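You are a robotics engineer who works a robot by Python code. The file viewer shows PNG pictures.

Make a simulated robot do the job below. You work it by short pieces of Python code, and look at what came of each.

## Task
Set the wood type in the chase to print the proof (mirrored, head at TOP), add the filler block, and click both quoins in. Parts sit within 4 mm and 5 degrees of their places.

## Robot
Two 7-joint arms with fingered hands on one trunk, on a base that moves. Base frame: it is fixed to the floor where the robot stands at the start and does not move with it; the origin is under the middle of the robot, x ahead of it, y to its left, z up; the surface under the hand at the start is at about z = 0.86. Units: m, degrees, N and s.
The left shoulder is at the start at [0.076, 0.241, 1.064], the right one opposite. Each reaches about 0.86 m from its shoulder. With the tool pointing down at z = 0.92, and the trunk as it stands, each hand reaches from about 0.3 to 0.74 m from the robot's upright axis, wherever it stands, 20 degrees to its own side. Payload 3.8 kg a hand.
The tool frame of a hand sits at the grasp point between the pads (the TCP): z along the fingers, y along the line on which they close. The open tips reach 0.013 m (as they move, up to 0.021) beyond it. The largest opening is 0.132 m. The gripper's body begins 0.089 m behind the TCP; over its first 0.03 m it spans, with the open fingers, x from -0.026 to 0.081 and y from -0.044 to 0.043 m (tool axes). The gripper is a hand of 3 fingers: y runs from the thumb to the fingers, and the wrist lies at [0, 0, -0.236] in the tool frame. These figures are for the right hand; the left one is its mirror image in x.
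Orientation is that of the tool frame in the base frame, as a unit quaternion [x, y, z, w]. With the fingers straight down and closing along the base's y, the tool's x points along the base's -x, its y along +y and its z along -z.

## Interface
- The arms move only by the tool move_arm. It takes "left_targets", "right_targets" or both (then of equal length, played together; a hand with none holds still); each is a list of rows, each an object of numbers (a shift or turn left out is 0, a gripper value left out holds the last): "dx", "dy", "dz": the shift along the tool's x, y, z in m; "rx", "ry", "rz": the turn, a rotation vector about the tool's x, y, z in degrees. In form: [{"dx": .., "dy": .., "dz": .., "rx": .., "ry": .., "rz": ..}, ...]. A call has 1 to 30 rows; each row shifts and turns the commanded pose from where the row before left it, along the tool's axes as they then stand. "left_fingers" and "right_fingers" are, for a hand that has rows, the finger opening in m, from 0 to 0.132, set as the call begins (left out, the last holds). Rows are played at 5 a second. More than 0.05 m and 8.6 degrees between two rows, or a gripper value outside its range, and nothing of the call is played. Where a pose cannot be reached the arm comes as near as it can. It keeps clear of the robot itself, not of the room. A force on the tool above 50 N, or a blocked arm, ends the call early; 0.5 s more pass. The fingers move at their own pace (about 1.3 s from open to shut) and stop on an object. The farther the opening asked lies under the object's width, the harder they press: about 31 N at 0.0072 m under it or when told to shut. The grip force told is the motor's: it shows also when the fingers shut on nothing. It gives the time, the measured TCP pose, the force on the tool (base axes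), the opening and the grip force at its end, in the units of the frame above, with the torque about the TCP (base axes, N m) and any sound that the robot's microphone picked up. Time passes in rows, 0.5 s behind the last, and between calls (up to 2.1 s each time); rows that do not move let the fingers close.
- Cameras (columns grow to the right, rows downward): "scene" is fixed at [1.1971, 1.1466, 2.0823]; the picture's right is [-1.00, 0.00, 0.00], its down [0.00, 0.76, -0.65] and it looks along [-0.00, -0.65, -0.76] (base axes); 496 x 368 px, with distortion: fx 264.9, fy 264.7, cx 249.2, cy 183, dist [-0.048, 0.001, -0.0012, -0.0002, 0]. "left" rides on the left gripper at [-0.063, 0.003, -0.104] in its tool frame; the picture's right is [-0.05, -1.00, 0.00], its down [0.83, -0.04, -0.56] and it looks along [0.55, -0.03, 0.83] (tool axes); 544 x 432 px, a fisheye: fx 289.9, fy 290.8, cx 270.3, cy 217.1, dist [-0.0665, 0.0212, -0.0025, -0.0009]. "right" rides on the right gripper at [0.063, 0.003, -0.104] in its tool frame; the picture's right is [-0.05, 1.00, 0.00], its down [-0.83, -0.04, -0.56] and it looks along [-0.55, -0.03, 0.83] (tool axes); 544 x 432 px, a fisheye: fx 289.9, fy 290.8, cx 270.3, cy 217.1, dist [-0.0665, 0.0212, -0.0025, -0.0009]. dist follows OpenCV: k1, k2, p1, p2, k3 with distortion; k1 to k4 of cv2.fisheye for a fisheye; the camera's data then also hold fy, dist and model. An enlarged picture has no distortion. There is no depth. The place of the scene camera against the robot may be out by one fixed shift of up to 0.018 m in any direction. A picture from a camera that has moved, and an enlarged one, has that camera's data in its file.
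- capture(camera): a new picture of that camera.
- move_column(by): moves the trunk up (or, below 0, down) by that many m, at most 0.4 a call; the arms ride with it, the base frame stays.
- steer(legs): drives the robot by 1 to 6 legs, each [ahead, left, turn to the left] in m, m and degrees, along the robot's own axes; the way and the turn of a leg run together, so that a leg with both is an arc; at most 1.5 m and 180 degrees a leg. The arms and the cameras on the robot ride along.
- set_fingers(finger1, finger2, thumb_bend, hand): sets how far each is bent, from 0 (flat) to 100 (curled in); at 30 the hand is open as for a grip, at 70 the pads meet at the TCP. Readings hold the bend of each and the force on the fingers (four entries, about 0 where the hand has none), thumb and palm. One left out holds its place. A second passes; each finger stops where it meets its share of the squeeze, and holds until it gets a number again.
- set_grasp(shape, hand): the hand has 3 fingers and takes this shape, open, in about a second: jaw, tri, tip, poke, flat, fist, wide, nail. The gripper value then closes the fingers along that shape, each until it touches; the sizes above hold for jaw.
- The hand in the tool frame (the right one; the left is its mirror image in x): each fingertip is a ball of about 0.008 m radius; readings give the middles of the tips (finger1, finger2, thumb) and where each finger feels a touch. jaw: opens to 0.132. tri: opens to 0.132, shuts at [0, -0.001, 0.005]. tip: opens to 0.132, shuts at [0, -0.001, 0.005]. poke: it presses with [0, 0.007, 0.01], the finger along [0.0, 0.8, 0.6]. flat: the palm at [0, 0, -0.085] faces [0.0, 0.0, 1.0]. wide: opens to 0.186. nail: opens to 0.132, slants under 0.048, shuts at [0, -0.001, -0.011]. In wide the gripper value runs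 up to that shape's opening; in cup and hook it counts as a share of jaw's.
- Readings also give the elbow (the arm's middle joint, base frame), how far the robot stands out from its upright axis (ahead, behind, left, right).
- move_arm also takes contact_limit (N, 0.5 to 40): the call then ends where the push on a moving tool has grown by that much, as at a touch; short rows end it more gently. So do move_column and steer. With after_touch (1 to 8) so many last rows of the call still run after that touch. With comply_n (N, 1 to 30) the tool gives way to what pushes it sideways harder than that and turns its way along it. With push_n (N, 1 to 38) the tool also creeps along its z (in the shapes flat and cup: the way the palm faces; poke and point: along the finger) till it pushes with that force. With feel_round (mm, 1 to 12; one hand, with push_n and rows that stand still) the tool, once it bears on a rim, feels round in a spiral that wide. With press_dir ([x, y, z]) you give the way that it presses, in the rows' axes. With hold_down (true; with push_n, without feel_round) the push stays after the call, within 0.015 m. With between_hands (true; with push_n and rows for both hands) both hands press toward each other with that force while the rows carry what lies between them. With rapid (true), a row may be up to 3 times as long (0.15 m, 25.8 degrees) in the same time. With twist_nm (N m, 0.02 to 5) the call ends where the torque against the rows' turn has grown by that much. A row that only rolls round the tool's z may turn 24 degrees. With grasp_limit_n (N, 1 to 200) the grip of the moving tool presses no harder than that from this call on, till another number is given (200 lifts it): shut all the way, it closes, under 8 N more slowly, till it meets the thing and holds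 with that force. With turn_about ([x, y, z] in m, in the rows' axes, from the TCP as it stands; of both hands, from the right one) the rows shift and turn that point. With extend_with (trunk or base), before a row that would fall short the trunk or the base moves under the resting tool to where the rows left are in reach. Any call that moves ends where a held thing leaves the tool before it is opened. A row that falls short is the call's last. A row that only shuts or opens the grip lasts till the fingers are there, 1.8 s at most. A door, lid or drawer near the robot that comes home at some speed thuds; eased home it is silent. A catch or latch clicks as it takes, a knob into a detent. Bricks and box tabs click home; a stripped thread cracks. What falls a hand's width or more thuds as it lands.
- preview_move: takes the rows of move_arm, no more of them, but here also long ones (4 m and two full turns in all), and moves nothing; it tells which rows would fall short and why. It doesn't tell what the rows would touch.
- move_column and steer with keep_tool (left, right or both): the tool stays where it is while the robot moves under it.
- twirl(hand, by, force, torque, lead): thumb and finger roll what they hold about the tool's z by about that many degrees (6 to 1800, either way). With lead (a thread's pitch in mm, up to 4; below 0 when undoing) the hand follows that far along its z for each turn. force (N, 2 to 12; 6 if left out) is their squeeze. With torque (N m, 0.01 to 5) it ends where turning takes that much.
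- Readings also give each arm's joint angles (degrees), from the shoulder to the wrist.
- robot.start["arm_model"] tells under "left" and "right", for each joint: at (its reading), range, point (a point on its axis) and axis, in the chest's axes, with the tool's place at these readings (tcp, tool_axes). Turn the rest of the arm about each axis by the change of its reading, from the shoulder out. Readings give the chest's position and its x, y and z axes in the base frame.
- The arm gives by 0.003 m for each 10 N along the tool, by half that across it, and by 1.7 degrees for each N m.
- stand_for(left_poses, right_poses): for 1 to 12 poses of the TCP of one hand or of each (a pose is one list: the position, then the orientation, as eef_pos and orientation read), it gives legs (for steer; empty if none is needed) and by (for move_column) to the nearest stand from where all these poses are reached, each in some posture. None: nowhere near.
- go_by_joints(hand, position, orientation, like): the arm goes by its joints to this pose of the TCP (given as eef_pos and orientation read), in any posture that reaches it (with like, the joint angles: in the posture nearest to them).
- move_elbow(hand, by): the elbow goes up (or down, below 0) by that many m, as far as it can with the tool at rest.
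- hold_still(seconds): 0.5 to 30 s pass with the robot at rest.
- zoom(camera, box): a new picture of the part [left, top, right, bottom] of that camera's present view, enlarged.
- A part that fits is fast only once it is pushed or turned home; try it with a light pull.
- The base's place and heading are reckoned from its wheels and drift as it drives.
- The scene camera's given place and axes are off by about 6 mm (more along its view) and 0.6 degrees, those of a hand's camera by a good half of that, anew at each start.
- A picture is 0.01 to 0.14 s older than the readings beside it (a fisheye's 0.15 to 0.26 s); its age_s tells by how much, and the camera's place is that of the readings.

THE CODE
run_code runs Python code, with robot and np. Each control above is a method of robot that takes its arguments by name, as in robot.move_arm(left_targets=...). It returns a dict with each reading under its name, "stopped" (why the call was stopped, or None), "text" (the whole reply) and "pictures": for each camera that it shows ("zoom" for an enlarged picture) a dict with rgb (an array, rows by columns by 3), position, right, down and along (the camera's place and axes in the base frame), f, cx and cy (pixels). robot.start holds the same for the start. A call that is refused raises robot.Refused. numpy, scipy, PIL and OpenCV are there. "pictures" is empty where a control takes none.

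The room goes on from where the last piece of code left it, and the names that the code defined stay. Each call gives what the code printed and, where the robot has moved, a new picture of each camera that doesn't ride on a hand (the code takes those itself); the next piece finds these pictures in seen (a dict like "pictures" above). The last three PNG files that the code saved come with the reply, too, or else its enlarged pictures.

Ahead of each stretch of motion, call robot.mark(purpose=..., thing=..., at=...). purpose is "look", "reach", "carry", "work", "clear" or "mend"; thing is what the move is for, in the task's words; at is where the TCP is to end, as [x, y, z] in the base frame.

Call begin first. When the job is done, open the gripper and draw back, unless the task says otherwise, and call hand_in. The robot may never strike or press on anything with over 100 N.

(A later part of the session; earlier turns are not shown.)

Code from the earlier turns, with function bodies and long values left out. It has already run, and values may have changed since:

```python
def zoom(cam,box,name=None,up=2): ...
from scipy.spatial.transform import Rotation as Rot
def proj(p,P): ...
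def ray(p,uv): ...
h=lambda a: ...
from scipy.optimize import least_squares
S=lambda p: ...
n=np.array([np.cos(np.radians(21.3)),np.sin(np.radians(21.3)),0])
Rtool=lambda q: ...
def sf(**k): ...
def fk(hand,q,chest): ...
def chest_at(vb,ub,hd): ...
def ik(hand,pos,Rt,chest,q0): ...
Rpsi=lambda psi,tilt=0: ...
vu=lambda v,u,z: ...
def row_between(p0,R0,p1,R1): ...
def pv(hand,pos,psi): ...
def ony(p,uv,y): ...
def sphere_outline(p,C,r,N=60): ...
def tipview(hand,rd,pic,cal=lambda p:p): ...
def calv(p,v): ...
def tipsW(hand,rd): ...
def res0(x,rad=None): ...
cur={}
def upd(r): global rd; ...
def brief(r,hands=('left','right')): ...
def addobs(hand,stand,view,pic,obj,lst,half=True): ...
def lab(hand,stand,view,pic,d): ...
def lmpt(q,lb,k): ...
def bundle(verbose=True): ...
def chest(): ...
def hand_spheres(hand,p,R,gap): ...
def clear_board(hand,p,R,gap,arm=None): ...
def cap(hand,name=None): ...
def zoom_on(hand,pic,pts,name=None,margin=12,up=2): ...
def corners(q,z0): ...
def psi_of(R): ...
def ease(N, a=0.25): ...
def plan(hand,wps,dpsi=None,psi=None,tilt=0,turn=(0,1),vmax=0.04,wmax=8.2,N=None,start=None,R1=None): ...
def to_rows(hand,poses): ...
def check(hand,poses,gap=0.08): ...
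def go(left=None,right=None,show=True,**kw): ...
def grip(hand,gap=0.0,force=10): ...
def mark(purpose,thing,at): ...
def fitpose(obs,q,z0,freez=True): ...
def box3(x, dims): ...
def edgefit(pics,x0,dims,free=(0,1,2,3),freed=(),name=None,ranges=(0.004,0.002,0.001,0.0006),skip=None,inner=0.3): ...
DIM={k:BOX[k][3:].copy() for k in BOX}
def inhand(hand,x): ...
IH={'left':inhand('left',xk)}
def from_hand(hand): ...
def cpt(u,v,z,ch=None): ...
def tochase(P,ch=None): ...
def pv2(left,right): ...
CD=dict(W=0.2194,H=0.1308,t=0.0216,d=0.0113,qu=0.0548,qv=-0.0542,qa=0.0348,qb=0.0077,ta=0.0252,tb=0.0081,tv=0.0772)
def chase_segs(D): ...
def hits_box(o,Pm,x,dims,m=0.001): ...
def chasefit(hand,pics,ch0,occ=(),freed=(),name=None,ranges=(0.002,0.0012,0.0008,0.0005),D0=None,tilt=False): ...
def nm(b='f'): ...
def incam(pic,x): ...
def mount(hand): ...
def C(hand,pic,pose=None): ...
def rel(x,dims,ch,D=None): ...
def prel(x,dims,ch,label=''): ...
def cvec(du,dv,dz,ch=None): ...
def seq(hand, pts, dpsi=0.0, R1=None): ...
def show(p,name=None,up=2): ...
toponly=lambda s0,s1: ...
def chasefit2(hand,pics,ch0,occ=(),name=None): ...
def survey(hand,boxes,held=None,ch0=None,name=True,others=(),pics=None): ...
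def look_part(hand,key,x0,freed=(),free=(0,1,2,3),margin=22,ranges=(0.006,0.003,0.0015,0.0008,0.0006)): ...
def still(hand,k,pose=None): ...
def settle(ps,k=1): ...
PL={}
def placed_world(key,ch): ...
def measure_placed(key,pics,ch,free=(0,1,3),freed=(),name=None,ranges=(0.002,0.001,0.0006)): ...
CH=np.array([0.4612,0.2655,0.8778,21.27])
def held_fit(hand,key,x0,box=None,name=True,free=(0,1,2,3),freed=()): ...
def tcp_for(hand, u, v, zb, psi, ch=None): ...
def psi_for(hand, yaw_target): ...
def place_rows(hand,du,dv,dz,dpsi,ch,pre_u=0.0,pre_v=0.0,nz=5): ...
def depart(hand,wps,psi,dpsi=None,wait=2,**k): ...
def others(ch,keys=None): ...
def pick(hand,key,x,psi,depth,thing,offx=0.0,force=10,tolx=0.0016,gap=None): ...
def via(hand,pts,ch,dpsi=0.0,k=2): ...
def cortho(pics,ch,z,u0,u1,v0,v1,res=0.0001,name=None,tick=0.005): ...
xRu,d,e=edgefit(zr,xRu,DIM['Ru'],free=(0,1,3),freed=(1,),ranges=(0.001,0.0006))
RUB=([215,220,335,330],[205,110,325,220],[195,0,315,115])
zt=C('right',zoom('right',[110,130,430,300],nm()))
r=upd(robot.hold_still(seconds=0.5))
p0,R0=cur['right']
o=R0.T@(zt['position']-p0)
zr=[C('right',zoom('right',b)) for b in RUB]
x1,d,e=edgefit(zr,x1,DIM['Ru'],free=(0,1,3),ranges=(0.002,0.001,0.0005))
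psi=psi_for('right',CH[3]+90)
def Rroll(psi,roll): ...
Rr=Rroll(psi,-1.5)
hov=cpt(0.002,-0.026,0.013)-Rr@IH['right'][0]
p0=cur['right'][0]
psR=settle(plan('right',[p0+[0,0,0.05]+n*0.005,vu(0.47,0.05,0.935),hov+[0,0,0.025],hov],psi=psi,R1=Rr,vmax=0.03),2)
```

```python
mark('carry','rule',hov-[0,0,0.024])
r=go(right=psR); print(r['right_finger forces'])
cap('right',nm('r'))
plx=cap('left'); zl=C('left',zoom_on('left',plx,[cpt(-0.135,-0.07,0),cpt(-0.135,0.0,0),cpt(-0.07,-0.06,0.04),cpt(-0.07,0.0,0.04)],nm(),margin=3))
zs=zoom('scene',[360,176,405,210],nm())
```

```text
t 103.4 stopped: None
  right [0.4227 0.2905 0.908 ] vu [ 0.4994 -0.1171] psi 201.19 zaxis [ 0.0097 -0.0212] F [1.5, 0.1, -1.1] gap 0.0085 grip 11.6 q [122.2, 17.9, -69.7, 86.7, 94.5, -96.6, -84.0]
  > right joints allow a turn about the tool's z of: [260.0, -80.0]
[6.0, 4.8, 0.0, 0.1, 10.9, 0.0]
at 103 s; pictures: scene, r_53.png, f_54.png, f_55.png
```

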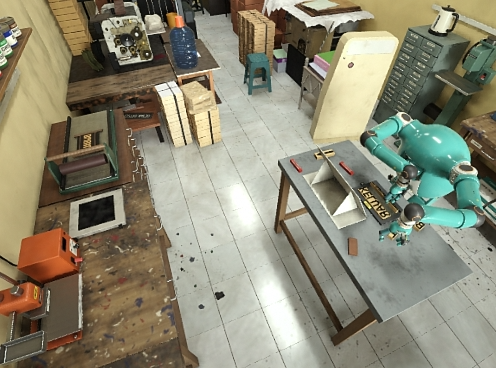

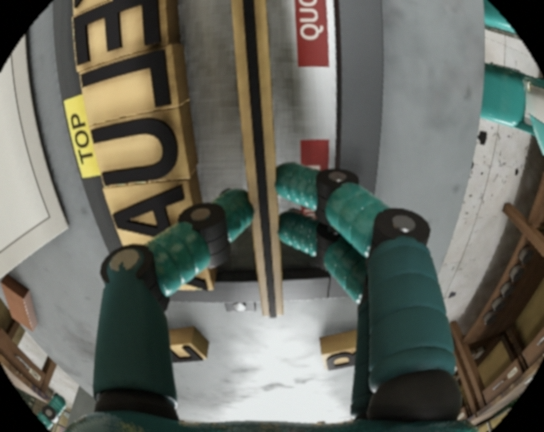

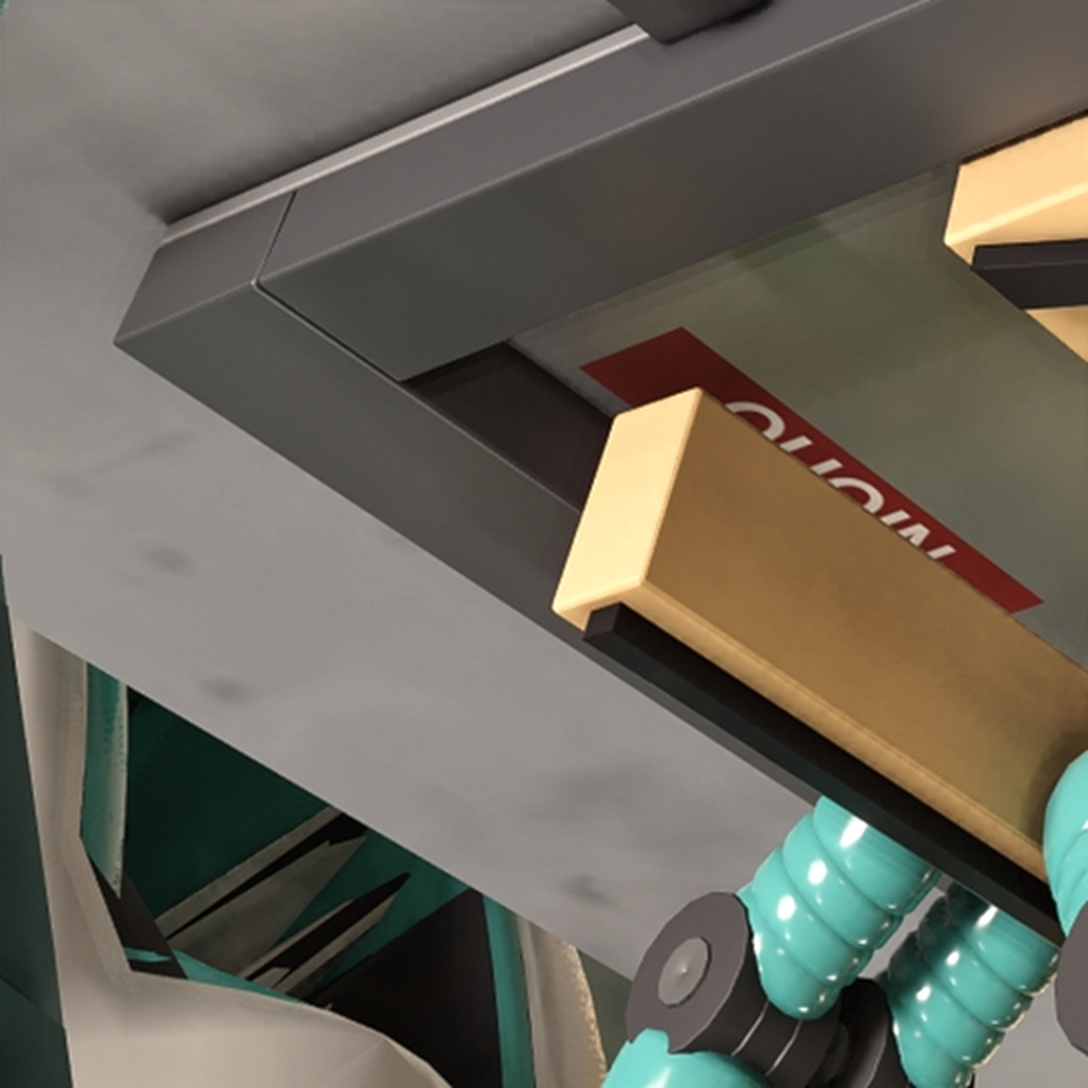

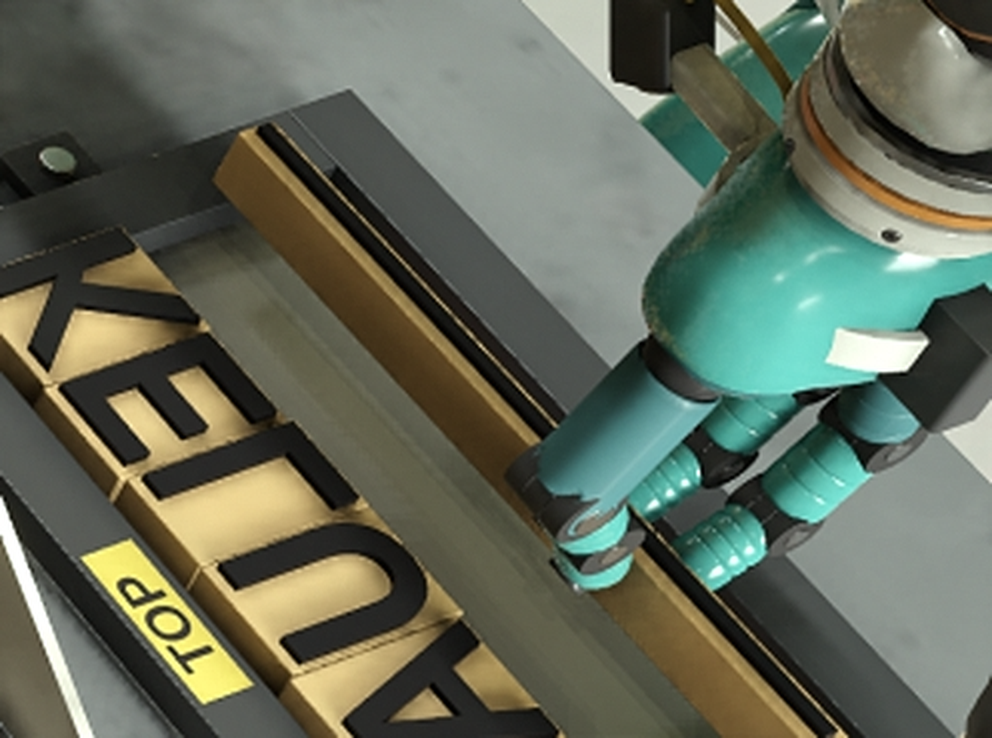

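```python
def chframe(ch):
    # chase frame as a right-handed frame: x = u, y = v, z up, origin at rim level
    a=np.radians(ch[3]); ex=np.array([np.sin(a),-np.cos(a),ch[4] if len(ch)>4 else 0]); ey=np.array([np.cos(a),np.sin(a),ch[5] if len(ch)>4 else 0]); ez=np.cross(ex,ey)
    U,_,Vt=np.linalg.svd(np.stack([ex,ey,ez],1)); return np.array(ch[:3]),U@Vt
def inch(pic,ch):
    o,R=chframe(ch); q=dict(pic); q['position']=R.T@(pic['position']-o)
    for k in ('right','down','along'): q[k]=R.T@pic[k]
    return q
def x_inch(x,ch):
    o,R=chframe(ch); _,Rb=box3(x,[1,1,1]); Rw=R.T@Rb; yaw=np.degrees(np.arctan2(Rw[1,0],Rw[0,0])); rv=Rot.from_matrix(Rot.from_euler('z',yaw,degrees=True).as_matrix().T@Rw).as_rotvec(degrees=True)
    return np.array([*(R.T@(x[:3]-o)),yaw,rv[0],rv[1]])
def reg_left(ch0,occ,name=False):
    plx=cap('left')
    zs=[C('left',zoom_on('left',plx,[cpt(*a) for a in pts],None,margin=3)) for pts in ([(-0.135,-0.09,0),(-0.135,0.0,0),(-0.07,-0.06,0.04),(-0.07,0.0,0.04)],[(-0.135,0.0,0),(-0.135,0.09,0),(-0.03,0.09,0),(-0.03,0,0.02)],[(-0.06,0.09,0),(-0.06,-0.09,0),(0.135,0.09,0),(0.135,-0.09,0)])]
    ch,per=chasefit2('left',zs,ch0,occ=occ,name=nm() if name else None); print('left chase',ch,per); return ch,zs
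xw=from_hand('right'); occ=others(CH)+[(xw,DIM['Ru']+[0.004,0.004,0.004])]
RB4=[[190,200,350,350],[40,40,260,260],[230,0,430,200]]
pR=[C('right',zoom('right',b)) for b in RB4]
chR,per=chasefit2('right',pR,CH,occ=occ,name=nm()); print(chR,per)
chL,pL=reg_left(CH,occ,True)
```

```text
[ 0.4626  0.2659  0.8786 21.5215  0.0019  0.0073] {4: (42, -0.03), 6: (58, 0.01), 7: (7, 0.14), 8: (41, 0.06), 13: (4, 0.1), 14: (16, -0.4), 15: (4, -0.06), 16: (17, 0.01), 18: (17, 0.12), 19: (5, 0.0), 20: (7, 0.02), 21: (5, -0.06)}
left chase [ 0.4621  0.2667  0.8761 21.0698 -0.0031  0.0104] {2: (116, 0.05), 3: (79, 0.0), 5: (15, -0.1), 9: (22, 0.07), 12: (30, 0.33), 13: (5, 0.05), 14: (19, -0.45), 15: (10, -0.1), 17: (4, -0.24), 18: (46, -0.03), 19: (3, 0.17), 21: (3, -0.15), 22: (69, 0.01), 23: (12, -0.01)}
at 103 s; pictures: f_56.png, f_57.png
```

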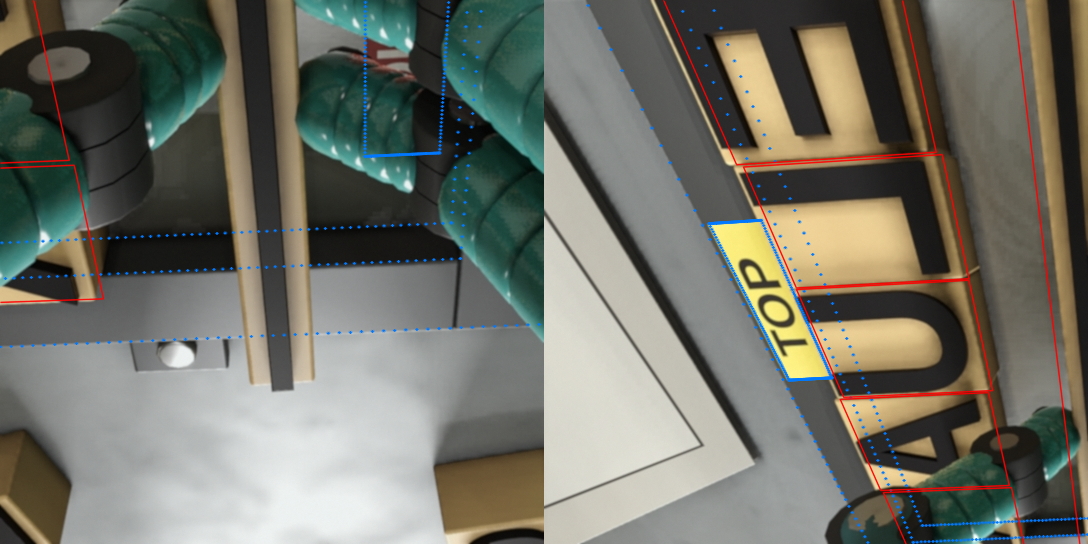

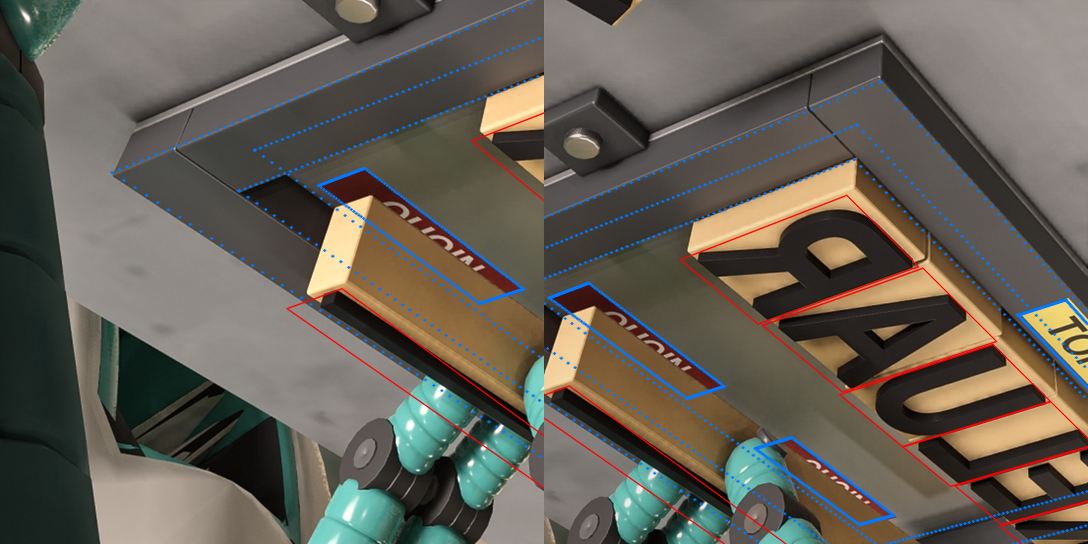

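```python
Wh,Hh,tt=CD['W']/2,CD['H']/2,CD['t']
def reg_scene(z,pts):
    p0=inch(S(z),list(CH)+[0,0])
    def mk(v):
        q=dict(p0); q['position']=p0['position']+v[0]*p0['right']+v[1]*p0['down']; return q
    r=least_squares(lambda v:np.concatenate([proj(mk(v),np.array(Pw))-h(uv) for uv,Pw in pts]),[0,0]); print('scene reg',r.x,np.round(r.fun,1)); return mk(r.x)
ta,tb,tv=CD['ta'],CD['tb'],CD['tv']
sc=reg_scene(zs,[((349,90),(Wh+tt,-Hh-tt,0)),((80,560),(ta,tv+tb,0)),((130,538),(ta,tv-tb,0)),((254,686),(-ta,tv-tb,0)),((204,706),(-ta,tv+tb,0)),((123,227),(0.1096,0.0107,0.0085)),((332,168),(Wh,-Hh,0))])
cl=inch(zl,chL); cr=inch(pR[0],chR)
print('check left cam on corners',[np.round(proj(cl,np.array(Pw))*2+.5-uv,1) for uv,Pw in [((399,381),(-Wh,-Hh,0)),((114,343),(-Wh-tt,-Hh-tt,0)),((257,286),(-Wh-tt,-Hh,0))]])
x0=x_inch(xw,chR); print('predicted',x0)   # box length axis points left (yaw 180); +w side is then near
ob=[(cl,h((700,387)),(1,-1,0)),(cl,h((616,414)),(1,1,0)),(cl,h((552,606)),(1,1,1)),(cl,h((644,585)),(1,-1,1)),(cr,(250,385),(1,-1,1)),(cr,(315,381),(1,1,1)),(sc,h((245,132)),(-1,-1,1)),(sc,h((214,181)),(-1,-1,0))]
def fit6(ob,x0,dims,prior=None):
    def f(v):
        cf,_=box3(v,dims); r=[np.cross(cf(s)-p['position'],ray(p,uv))*1000 for p,uv,s in ob]
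        return np.concatenate(r+[(v[3:]-x0[3:])*np.array([0.5,0.3,0.01])])
    r=least_squares(f,x0,x_scale=[1,1,1,1000,1000,1000]); print('res',np.round(np.linalg.norm(r.fun[:-3].reshape(-1,3),axis=1),2)); return r.x
xr=fit6(ob,x0,DIM['Ru']); cf,_=box3(xr,DIM['Ru']); print(xr,'left end',cf((1,0,0)),'right end',cf((-1,0,0)))
xe,_,e=edgefit([inch(p,chR) for p in (pR[0],pR[2])]+[inch(p,chL) for p in pL],xr,DIM['Ru'],free=(0,1,2,3,4,5),ranges=(0.001,0.0006)); cf,_=box3(xe,DIM['Ru']); print(xe,e,'left end',cf((1,0,0)),'right end',cf((-1,0,0)))
```

```text
scene reg [ 0.0076 -0.0036] [-0.5  2.6  0.5 -1.6  0.4  0.5 -0.5 -1.4 -0.7 -2.1 -0.9  0.9  1.8  1.5]
check left cam on corners [array([-0.3, -4.1]), array([-2.4, -7.7]), array([-1.3, -8.9])]
predicted [  0.0025  -0.0268   0.013  179.9291   0.4724   1.4461]
res [0.24 0.29 0.31 0.52 0.3  0.26 0.55 0.54]
[  0.0028  -0.0265   0.0129 179.7874  -1.947   -0.0211] left end [-0.1062 -0.0261  0.0129] right end [ 0.1118 -0.0269  0.0129]
[  0.0028  -0.026    0.012  180.3254  -0.602   -0.4423] (220, 0.063) left end [-0.1062 -0.0267  0.0128] right end [ 0.1118 -0.0254  0.0111]
at 103 s; pictures: none, as the robot has not moved
```

```python
def via2(hand,pts,ch,k=2):
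    # rows (du,dv,dz in mm, roll about v, pitch about u, yaw) from the present pose, in the chase's axes
    p0,R0=cur[hand]; out=[]
    for p in pts:
        p=list(p)+[0]*(6-len(p)); rv=cvec(0,1,0,ch)*p[3]+cvec(1,0,0,ch)*p[4]+np.array([0,0,p[5]])
        out.append((p0+cvec(*(np.array(p[:3])/1000),ch),Rot.from_rotvec(rv,degrees=True).as_matrix()@R0))
    return settle(out,k)
ps=via2('right',[(0,0,-1.5,-0.7),(0,0,-5,-1.4),(0,0,-9,-1.7),(-0.5,0,-12,-1.7),(-1.5,0,-13.3,-1.7),(-2.7,0,-13.3,-1.7),(-3.7,0,-13.3,-1.7),(-4.3,0,-13.3,-1.7)],chR)
r=go(right=ps,contact_limit=2.5); print(r['right_ft_torque'])
zl=C('left',zoom_on('left',plx,[cpt(-0.135,-0.07,0),cpt(-0.135,0.0,0),cpt(-0.07,-0.06,0.04),cpt(-0.07,0.0,0.04)],nm(),margin=3))
zs=zoom('scene',[360,176,405,210],nm()); zr=C('right',zoom('right',[215,250,335,370],nm()))
```

```text
t 105.9 stopped: stopped in row 10 (right hand): the force on the tool changed by as much as was asked; the commanded pose now lies on the row's line, as far along as the tool got
  right [0.4223 0.2939 0.8947] vu [ 0.5002 -0.1204] psi 201.03 zaxis [ 0.0165 -0.0501] F [1.3, -1.3, 0.0] gap 0.0086 grip 11.9 q [121.9, 15.8, -71.0, 84.3, 93.8, -97.0, -84.6]
  > right joints allow a turn about the tool's z of: [260.0, -80.0]
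  > stopped in row 10 (right hand): the force on the tool changed by as much as was asked; the commanded pose now lies on the row's line, as far along as the tool got
[0.03, 0.02, -0.01]
at 106 s; pictures: scene, f_58.png, f_59.png, f_60.png
```

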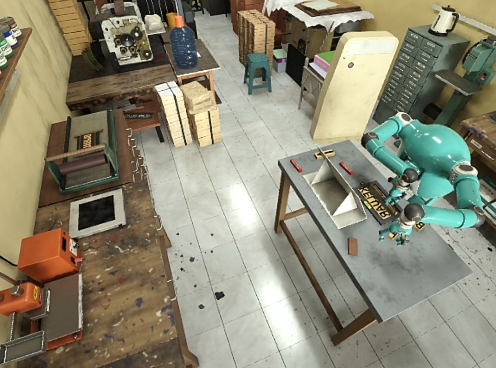

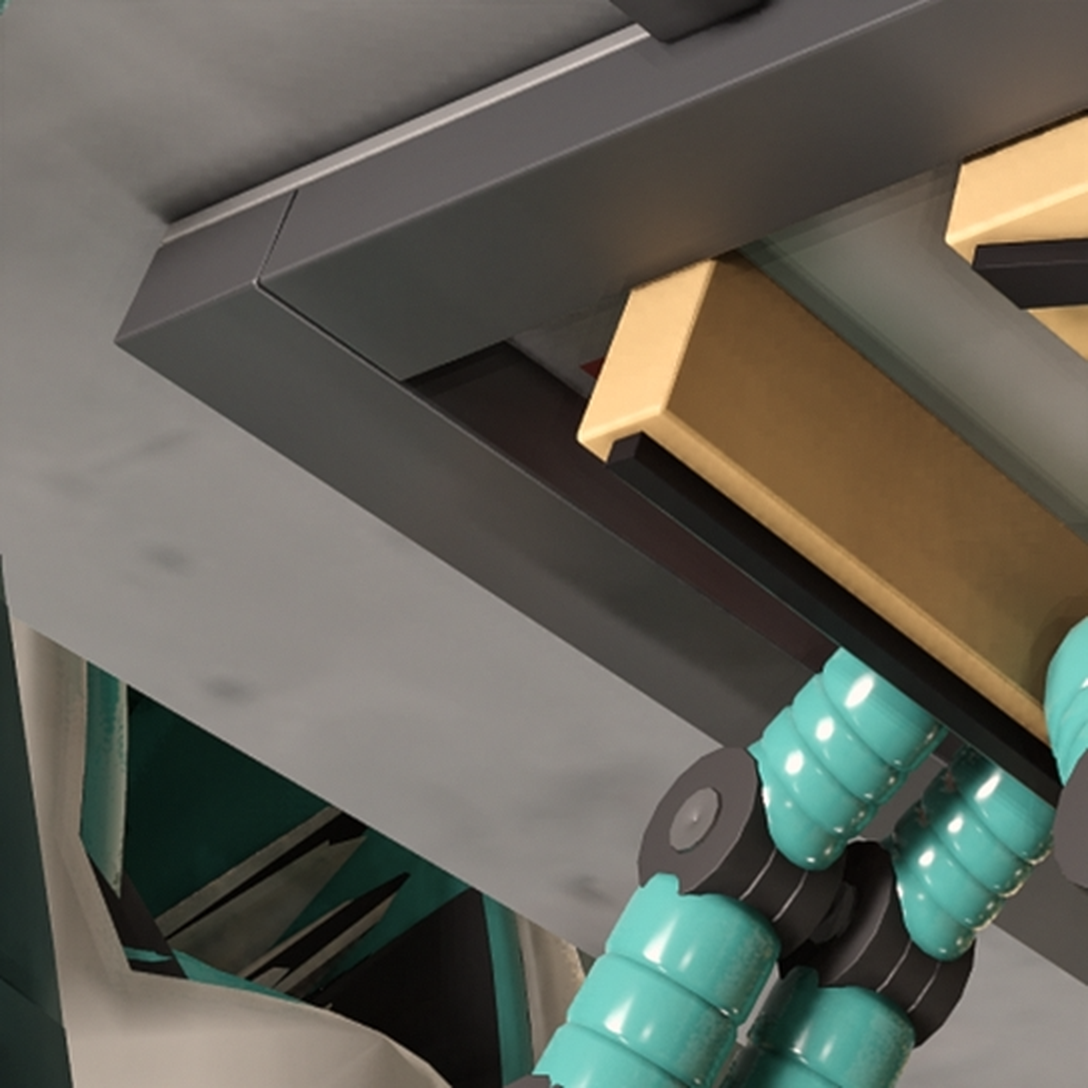

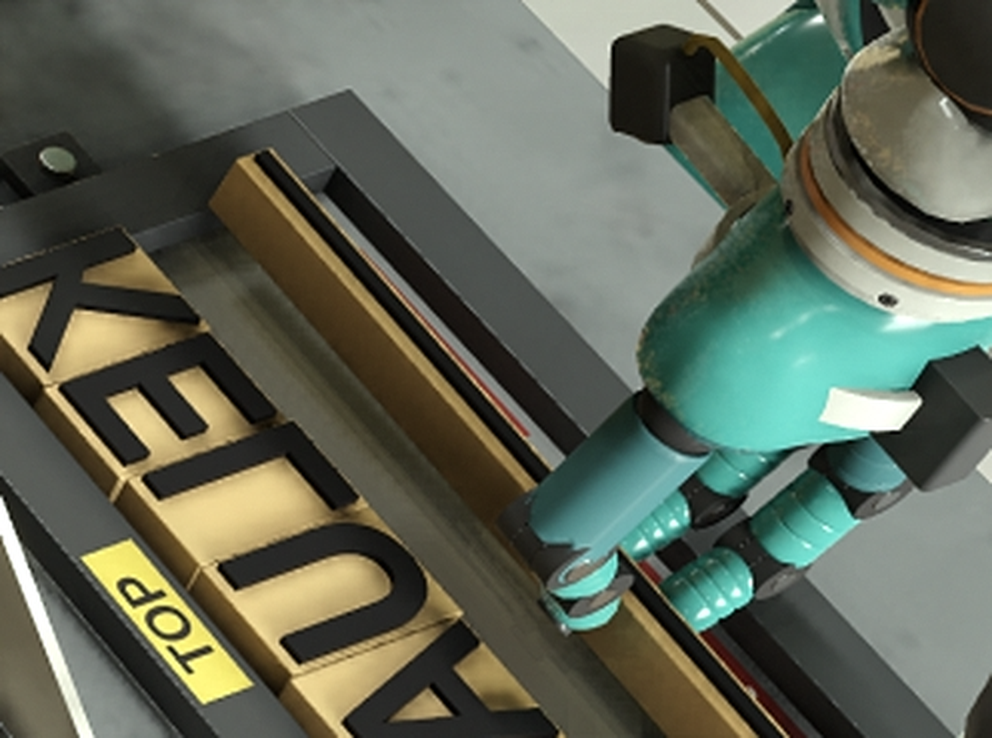

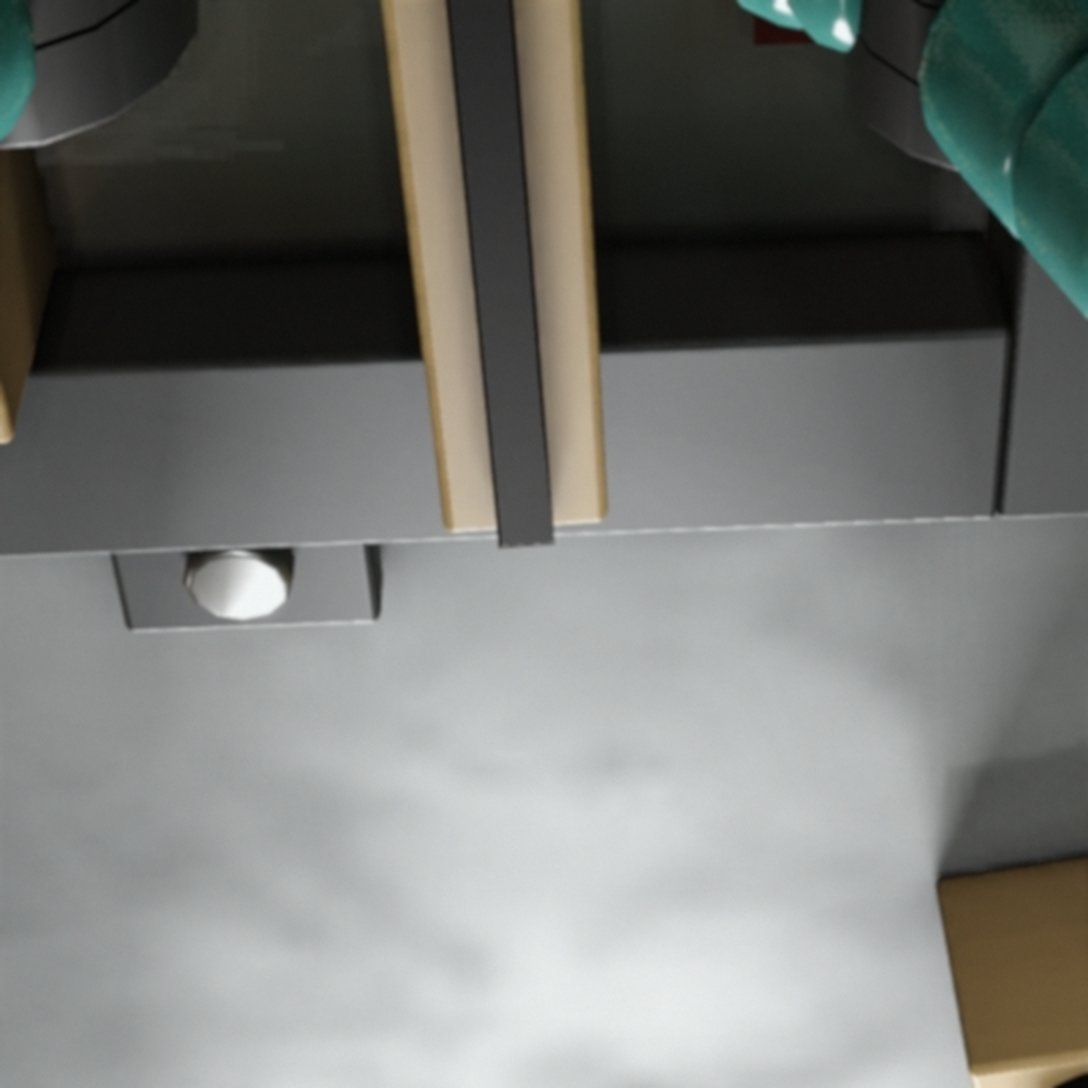

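```python
ps=via2('right',[(0.1,0,-1.2,0.3),(0.2,0,-2.6,0.8),(0.4,0,-4.2,1.3),(0.7,0,-6.0,1.7),(0.9,0,-7.8,1.7),(1.0,0,-9.3,1.7),(1.0,0,-10.6,1.7)],chR)
r=go(right=ps,contact_limit=3); print(r['right_ft_torque'],r['right_finger forces'])
zl=C('left',zoom_on('left',plx,[cpt(-0.135,-0.07,0),cpt(-0.135,0.0,0),cpt(-0.07,-0.06,0.04),cpt(-0.07,0.0,0.04)],nm(),margin=3))
zs=zoom('scene',[360,176,405,210],nm()); cap('right',nm('r'));
```

```text
t 107.8 stopped: None
  right [0.4218 0.2926 0.8834] vu [ 0.4993 -0.1194] psi 200.94 zaxis [ 0.0091 -0.0256] F [0.8, -0.2, -0.8] gap 0.0086 grip 11.9 q [120.2, 16.7, -71.2, 86.2, 92.4, -95.2, -84.1]
  > right joints allow a turn about the tool's z of: [260.0, -80.0]
[0.01, 0.03, -0.01] [6.8, 4.8, 0.1, 0.0, 11.7, 0.1]
at 108 s; pictures: scene, f_61.png, f_62.png, r_63.png
```

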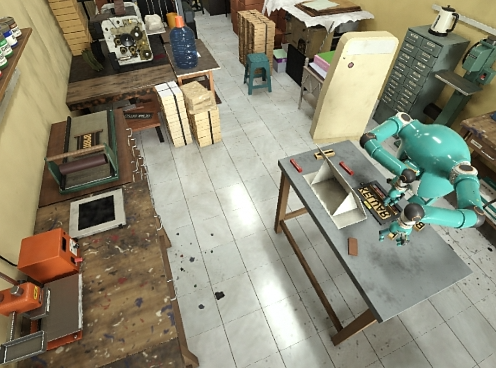

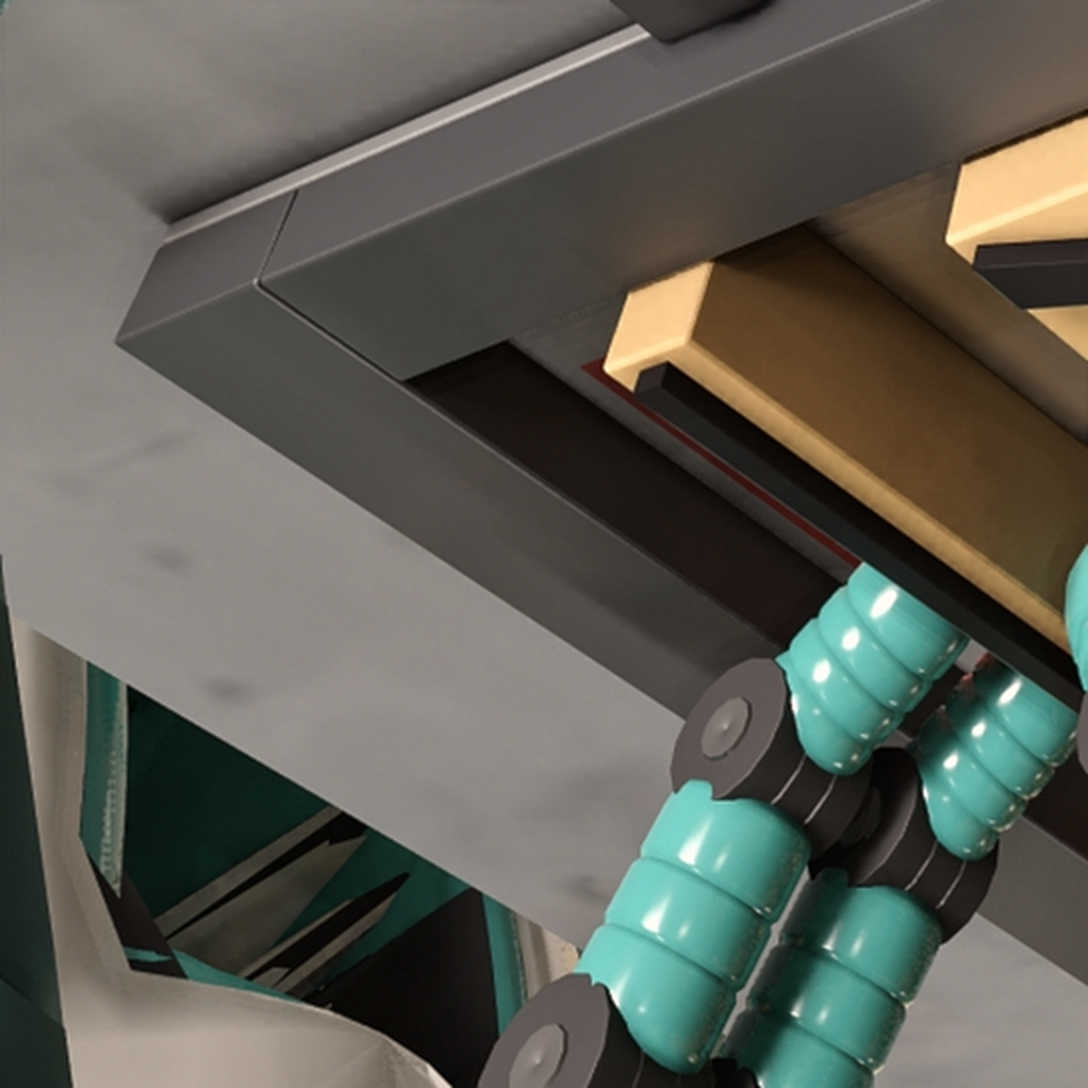

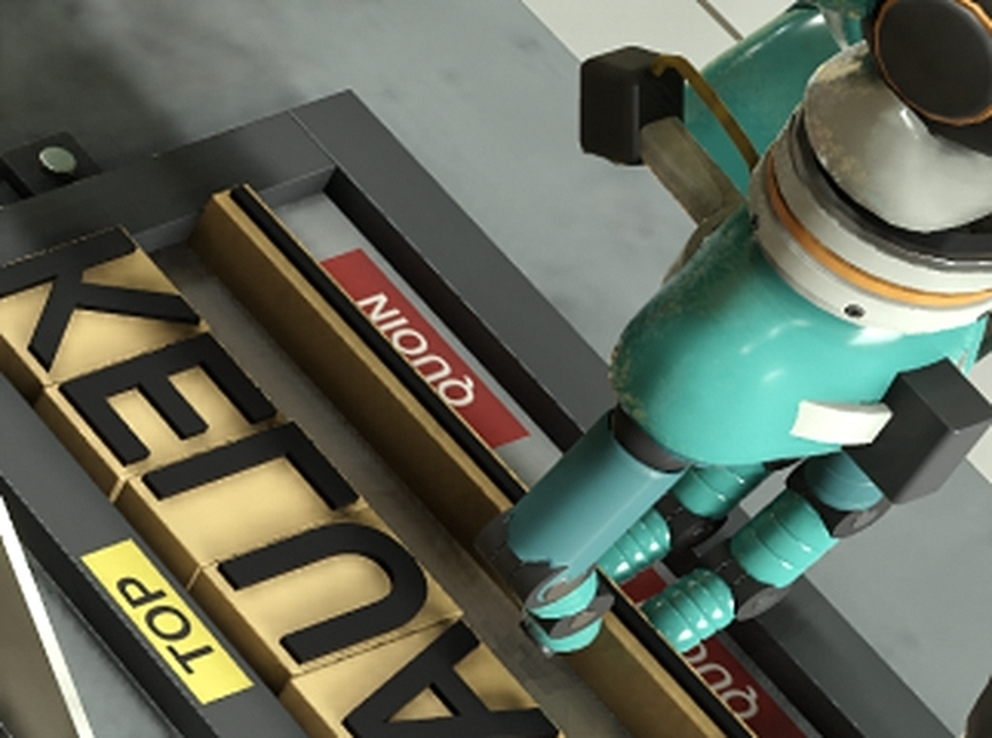

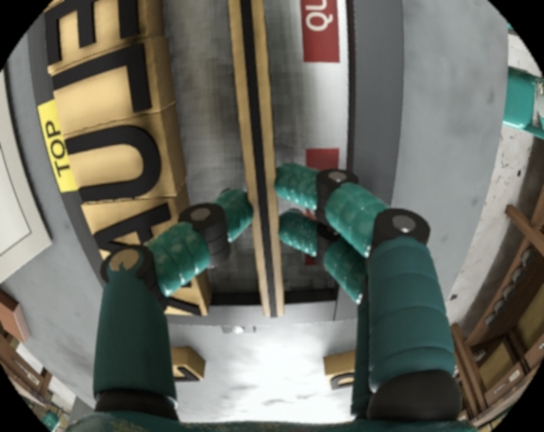

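```python
xw=from_hand('right'); occ=others(CH)+[(xw,DIM['Ru']+[0.004,0.004,0.004])]
pR=[C('right',zoom('right',b)) for b in RB4]
chR,per=chasefit2('right',pR,chR,occ=occ); print(chR,per,'tcp',tochase(cur['right'][0],chR))
chR=np.array([*chR[:3],21.35,0,0]); BED=-CD['d']
Rp=Rpsi(chR[3]+180,18)
def tcp_f(u,v,hc,gap=0.06,R=None,ch=None): return cpt(u,v,BED+hc,chR if ch is None else ch)-(Rp if R is None else R)@np.array([0,gap/2+0.008,0.005])
pre=tcp_f(0,-0.046,0.035); p0=cur['right'][0]
ps=still('right',2)+plan('right',[p0+[0,0,0.036],pre],psi=chR[3]+180,tilt=18,turn=(0.3,1.0),vmax=0.02); check('right',ps,0.02)
def tips_ch(p,R,gap,ch): return [np.round((tochase(p+R@np.array(a),ch)-[0,0,BED+0.008])*1000,1) for a in ([0,gap/2+0.008,0.005],[0,-gap/2-0.008,0.004])]
for p,R in ps: print(tips_ch(p,R,0.019,chR))
push=[(pre,Rp)]+[(tcp_f(0,v,hc),Rp) for v,hc in [(-0.046,0.034),(-0.046,0.029),(-0.046,0.024),(-0.046,0.019),(-0.045,0.0145),(-0.042,0.012)]+[(v,0.012) for v in (-0.037,-0.032,-0.027,-0.022,-0.0175,-0.014,-0.0115,-0.0095,-0.008,-0.007,-0.006)]]
print(robot.preview_move(right_targets=to_rows('right',ps+push[1:]))['text'].split('\n')[0])
```

```text
[ 0.4623  0.265   0.8775 21.3728  0.0024  0.0069] {4: (36, -0.02), 6: (48, 0.01), 7: (11, -0.01), 8: (35, 0.04), 11: (1, 0.02), 13: (3, 0.1), 14: (16, -0.47), 15: (3, -0.0), 16: (13, 0.01), 18: (14, 0.11), 19: (5, -0.01), 20: (3, 0.04), 21: (5, -0.07)} tcp [-0.0405 -0.0277  0.0059]
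right 9 rows; max step 0.017, turn 6.6; board clearance 0.114; ik err 0.0; q end [124.  26. -73. 106.  82. -96. -74.] | every row is in reach
[array([-40.5, -45.2,   4.3]), array([-40.3, -10.2,   5.2])]
[array([-40.5, -45.2,   4.3]), array([-40.3, -10.2,   5.2])]
[array([-40.5, -45.2,   6.4]), array([-40.3, -10.2,   7.4])]
[array([-40.5, -45.2,  15.2]), array([-40.3, -10.2,  16.2])]
[array([-38.6, -44.2,  30.2]), array([-38.4,  -9.3,  32.4])]
[array([-24.8, -37.9,  36.4]), array([-24.7,  -3.5,  42.6])]
[array([-10.1, -31.2,  34.8]), array([-10.1,   2.5,  44.4])]
[array([ -2. , -27.4,  33.6]), array([-2. ,  5.7, 45. ])]
[array([ -0. , -26.5,  33.3]), array([-0. ,  6.5, 45.1])]
every row is in reach
at 108 s; pictures: scene, 311_zoom.png, 312_zoom.png, 313_zoom.png
```

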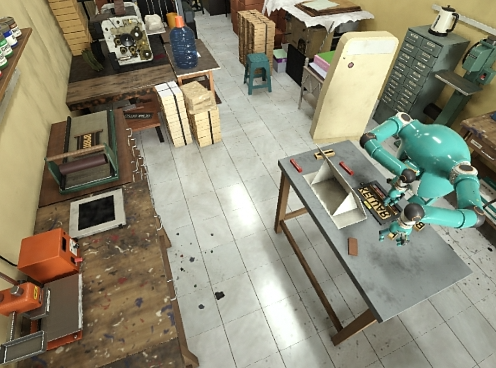

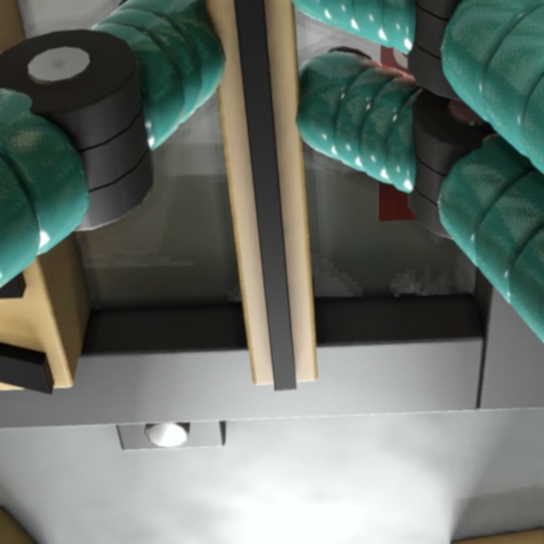

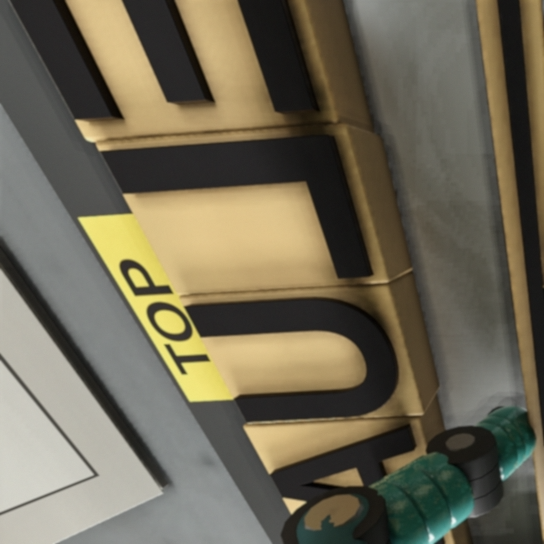

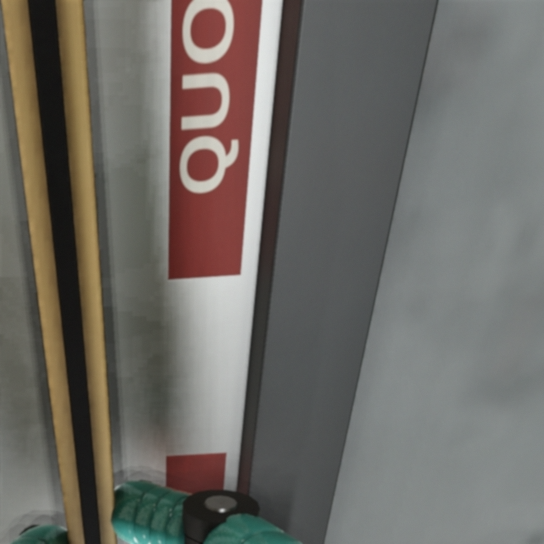

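```python
mark('reach','rule',tcp_f(0,-0.042,0.012))
r=go(right=settle(ps,1),right_fingers=0.021)
cap('right',nm('r'))
pR=[C('right',zoom('right',b)) for b in ([150,170,370,390],[60,20,300,260],[260,0,480,220])]
PL['Ru']=np.array([-0.0005,-0.0268,90.])
ch2,per=chasefit2('right',pR,chR,occ=others(chR),name=nm()); print(ch2,per)
measure_placed('Ru',pR,ch2,ranges=(0.003,0.0015,0.0008));
```

```text
t 110.8 stopped: None
  right [0.4512 0.2618 0.9188] vu [ 0.5155 -0.08  ] psi 201.23 zaxis [0.2813 0.1139] F [-0.1, -0.3, -0.7] gap 0.0209 grip 0.1 q [123.9, 25.5, -72.4, 105.3, 81.7, -95.8, -73.8]
  > right joints allow a turn about the tool's z of: [250.0, -90.0]
[ 0.461   0.2638  0.8783 21.399   0.0034  0.0089] {4: (46, -0.03), 6: (78, -0.0), 7: (34, 0.09), 9: (12, 0.25), 11: (5, -0.21), 13: (3, -0.02), 14: (22, -0.37), 15: (6, -0.03), 16: (23, 0.15), 17: (5, -0.3), 18: (23, 0.04), 19: (5, 0.01)}
Ru(51, 0.049) u0=-108.7 u1=109.4 v0=-32.8 v1=-17.6 z=-11.3 yaw=0.9
at 111 s; pictures: scene, r_64.png, f_65.png
```

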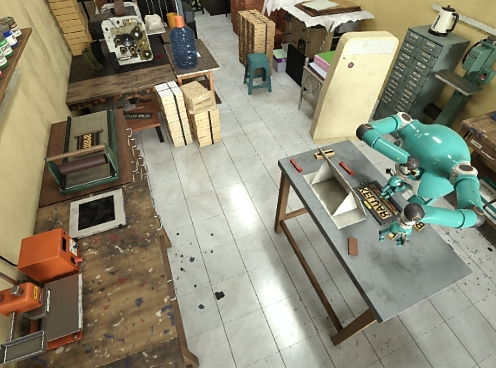

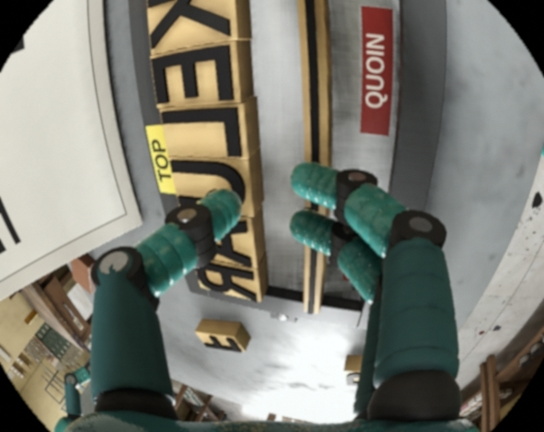

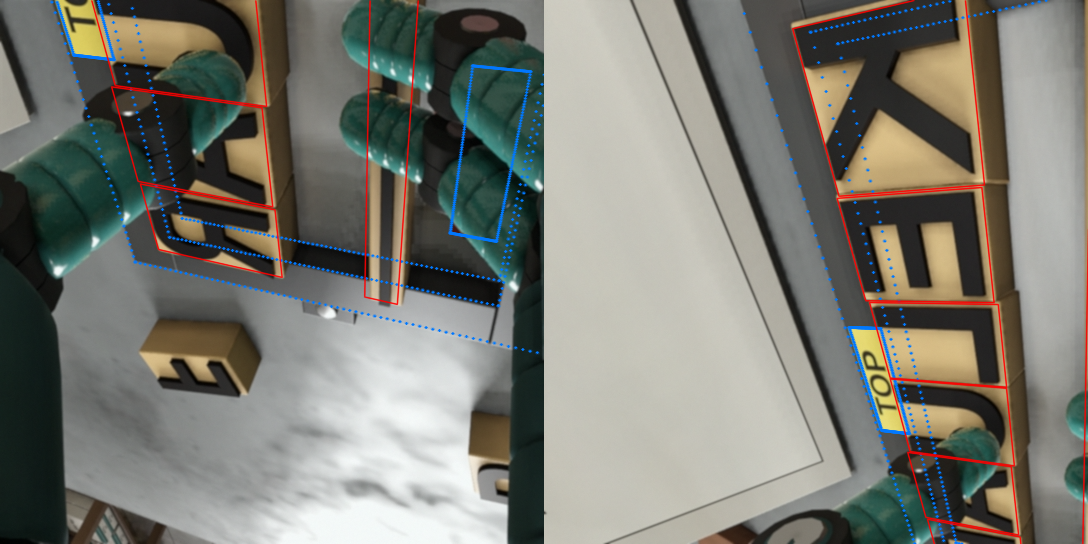

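```python
chP=np.array([*ch2[:3],21.35,0,0]); chP[2]-=0.0003
push=[(tcp_f(0,v,hc,ch=chP),Rp) for v,hc in [(-0.045,0.0365),(-0.045,0.035),(-0.045,0.030),(-0.045,0.025),(-0.045,0.020),(-0.044,0.015),(-0.041,0.012)]+[(v,0.012) for v in (-0.036,-0.031,-0.026,-0.021,-0.017,-0.0138,-0.0115,-0.0097,-0.0082,-0.0069,-0.0058)]]
mark('work','rule',push[-1][0])
r=go(right=settle(push,2),right_fingers=0.06,contact_limit=4); print(r['right_finger forces'],r['right_fingertips'],r.get('right_touch'))
cap('right',nm('r')); zs=zoom('scene',[358,178,418,223],nm())
```

```text
t 115.0 stopped: None
  right [0.4866 0.2753 0.896 ] vu [ 0.5534 -0.0797] psi 201.78 zaxis [0.2878 0.1151] F [-1.0, 0.2, 0.3] gap 0.0604 grip 0.1 q [122.1, 26.2, -75.4, 100.1, 78.7, -92.1, -80.2]
  > right joints allow a turn about the tool's z of: [260.0, -90.0]
[0.4, 0.4, 0.1, 0.1, 0.0, 0.0] [[0.0115, 0.0387, 0.0066], [-0.0123, 0.0382, 0.0041], [0.0001, -0.0391, 0.0039]] [[0.0123, 0.0322, 0.0075], [-0.0104, 0.0314, 0.007], None]
at 115 s; pictures: scene, r_66.png, f_67.png
```

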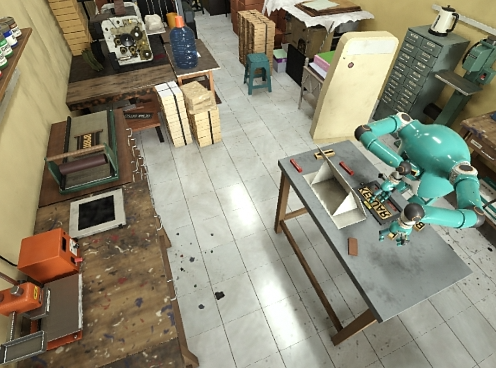

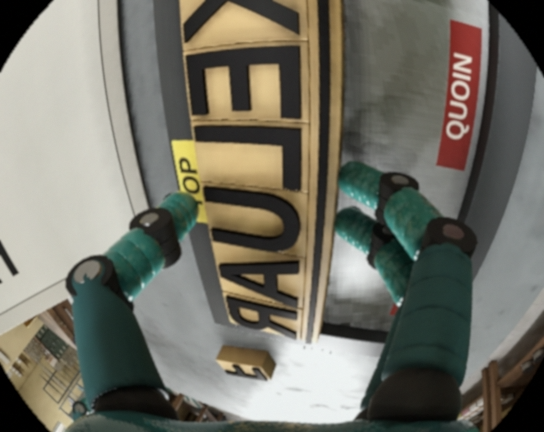

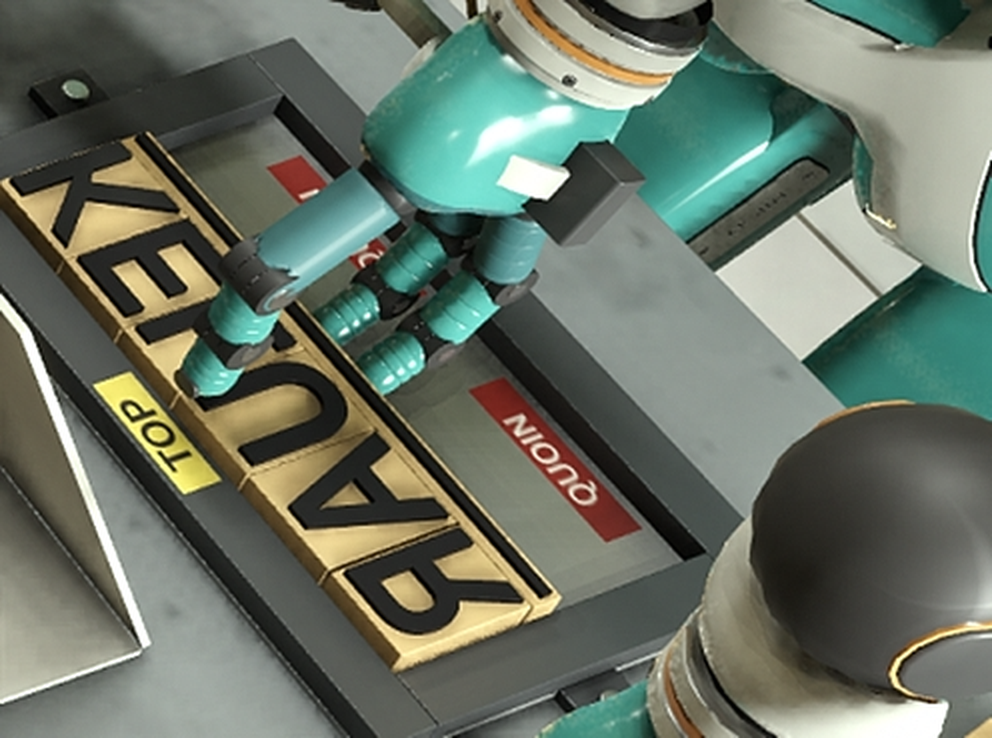

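```python
PL['Ru']=np.array([0.0,0.0055,90.])
pR=[C('right',zoom('right',b)) for b in ([160,170,360,370],[130,20,350,240],[300,0,520,220])]
ch3,per=chasefit2('right',pR,ch2,occ=others(ch2)); print(ch3,per)
cortho(pR,ch3,0.0085,-0.125,0.09,-0.075,0.085,0.0002,nm())
zl=C('left',zoom_on('left',plx,[cpt(-0.12,-0.02,0),cpt(-0.12,0.08,0),cpt(-0.07,-0.02,0.02),cpt(-0.07,0.08,0.02)],nm(),margin=3))
```

```text
[ 0.4602  0.2658  0.8791 21.3477  0.0031  0.0055] {4: (34, -0.01), 5: (4, 0.65), 6: (56, -0.01), 7: (27, 0.15), 8: (38, -0.0), 11: (6, -0.04), 13: (4, 0.27), 14: (9, -0.42), 16: (23, 0.12), 17: (5, -0.0), 18: (23, 0.11), 19: (5, 0.0)}
at 115 s; pictures: f_68.png, f_69.png
```

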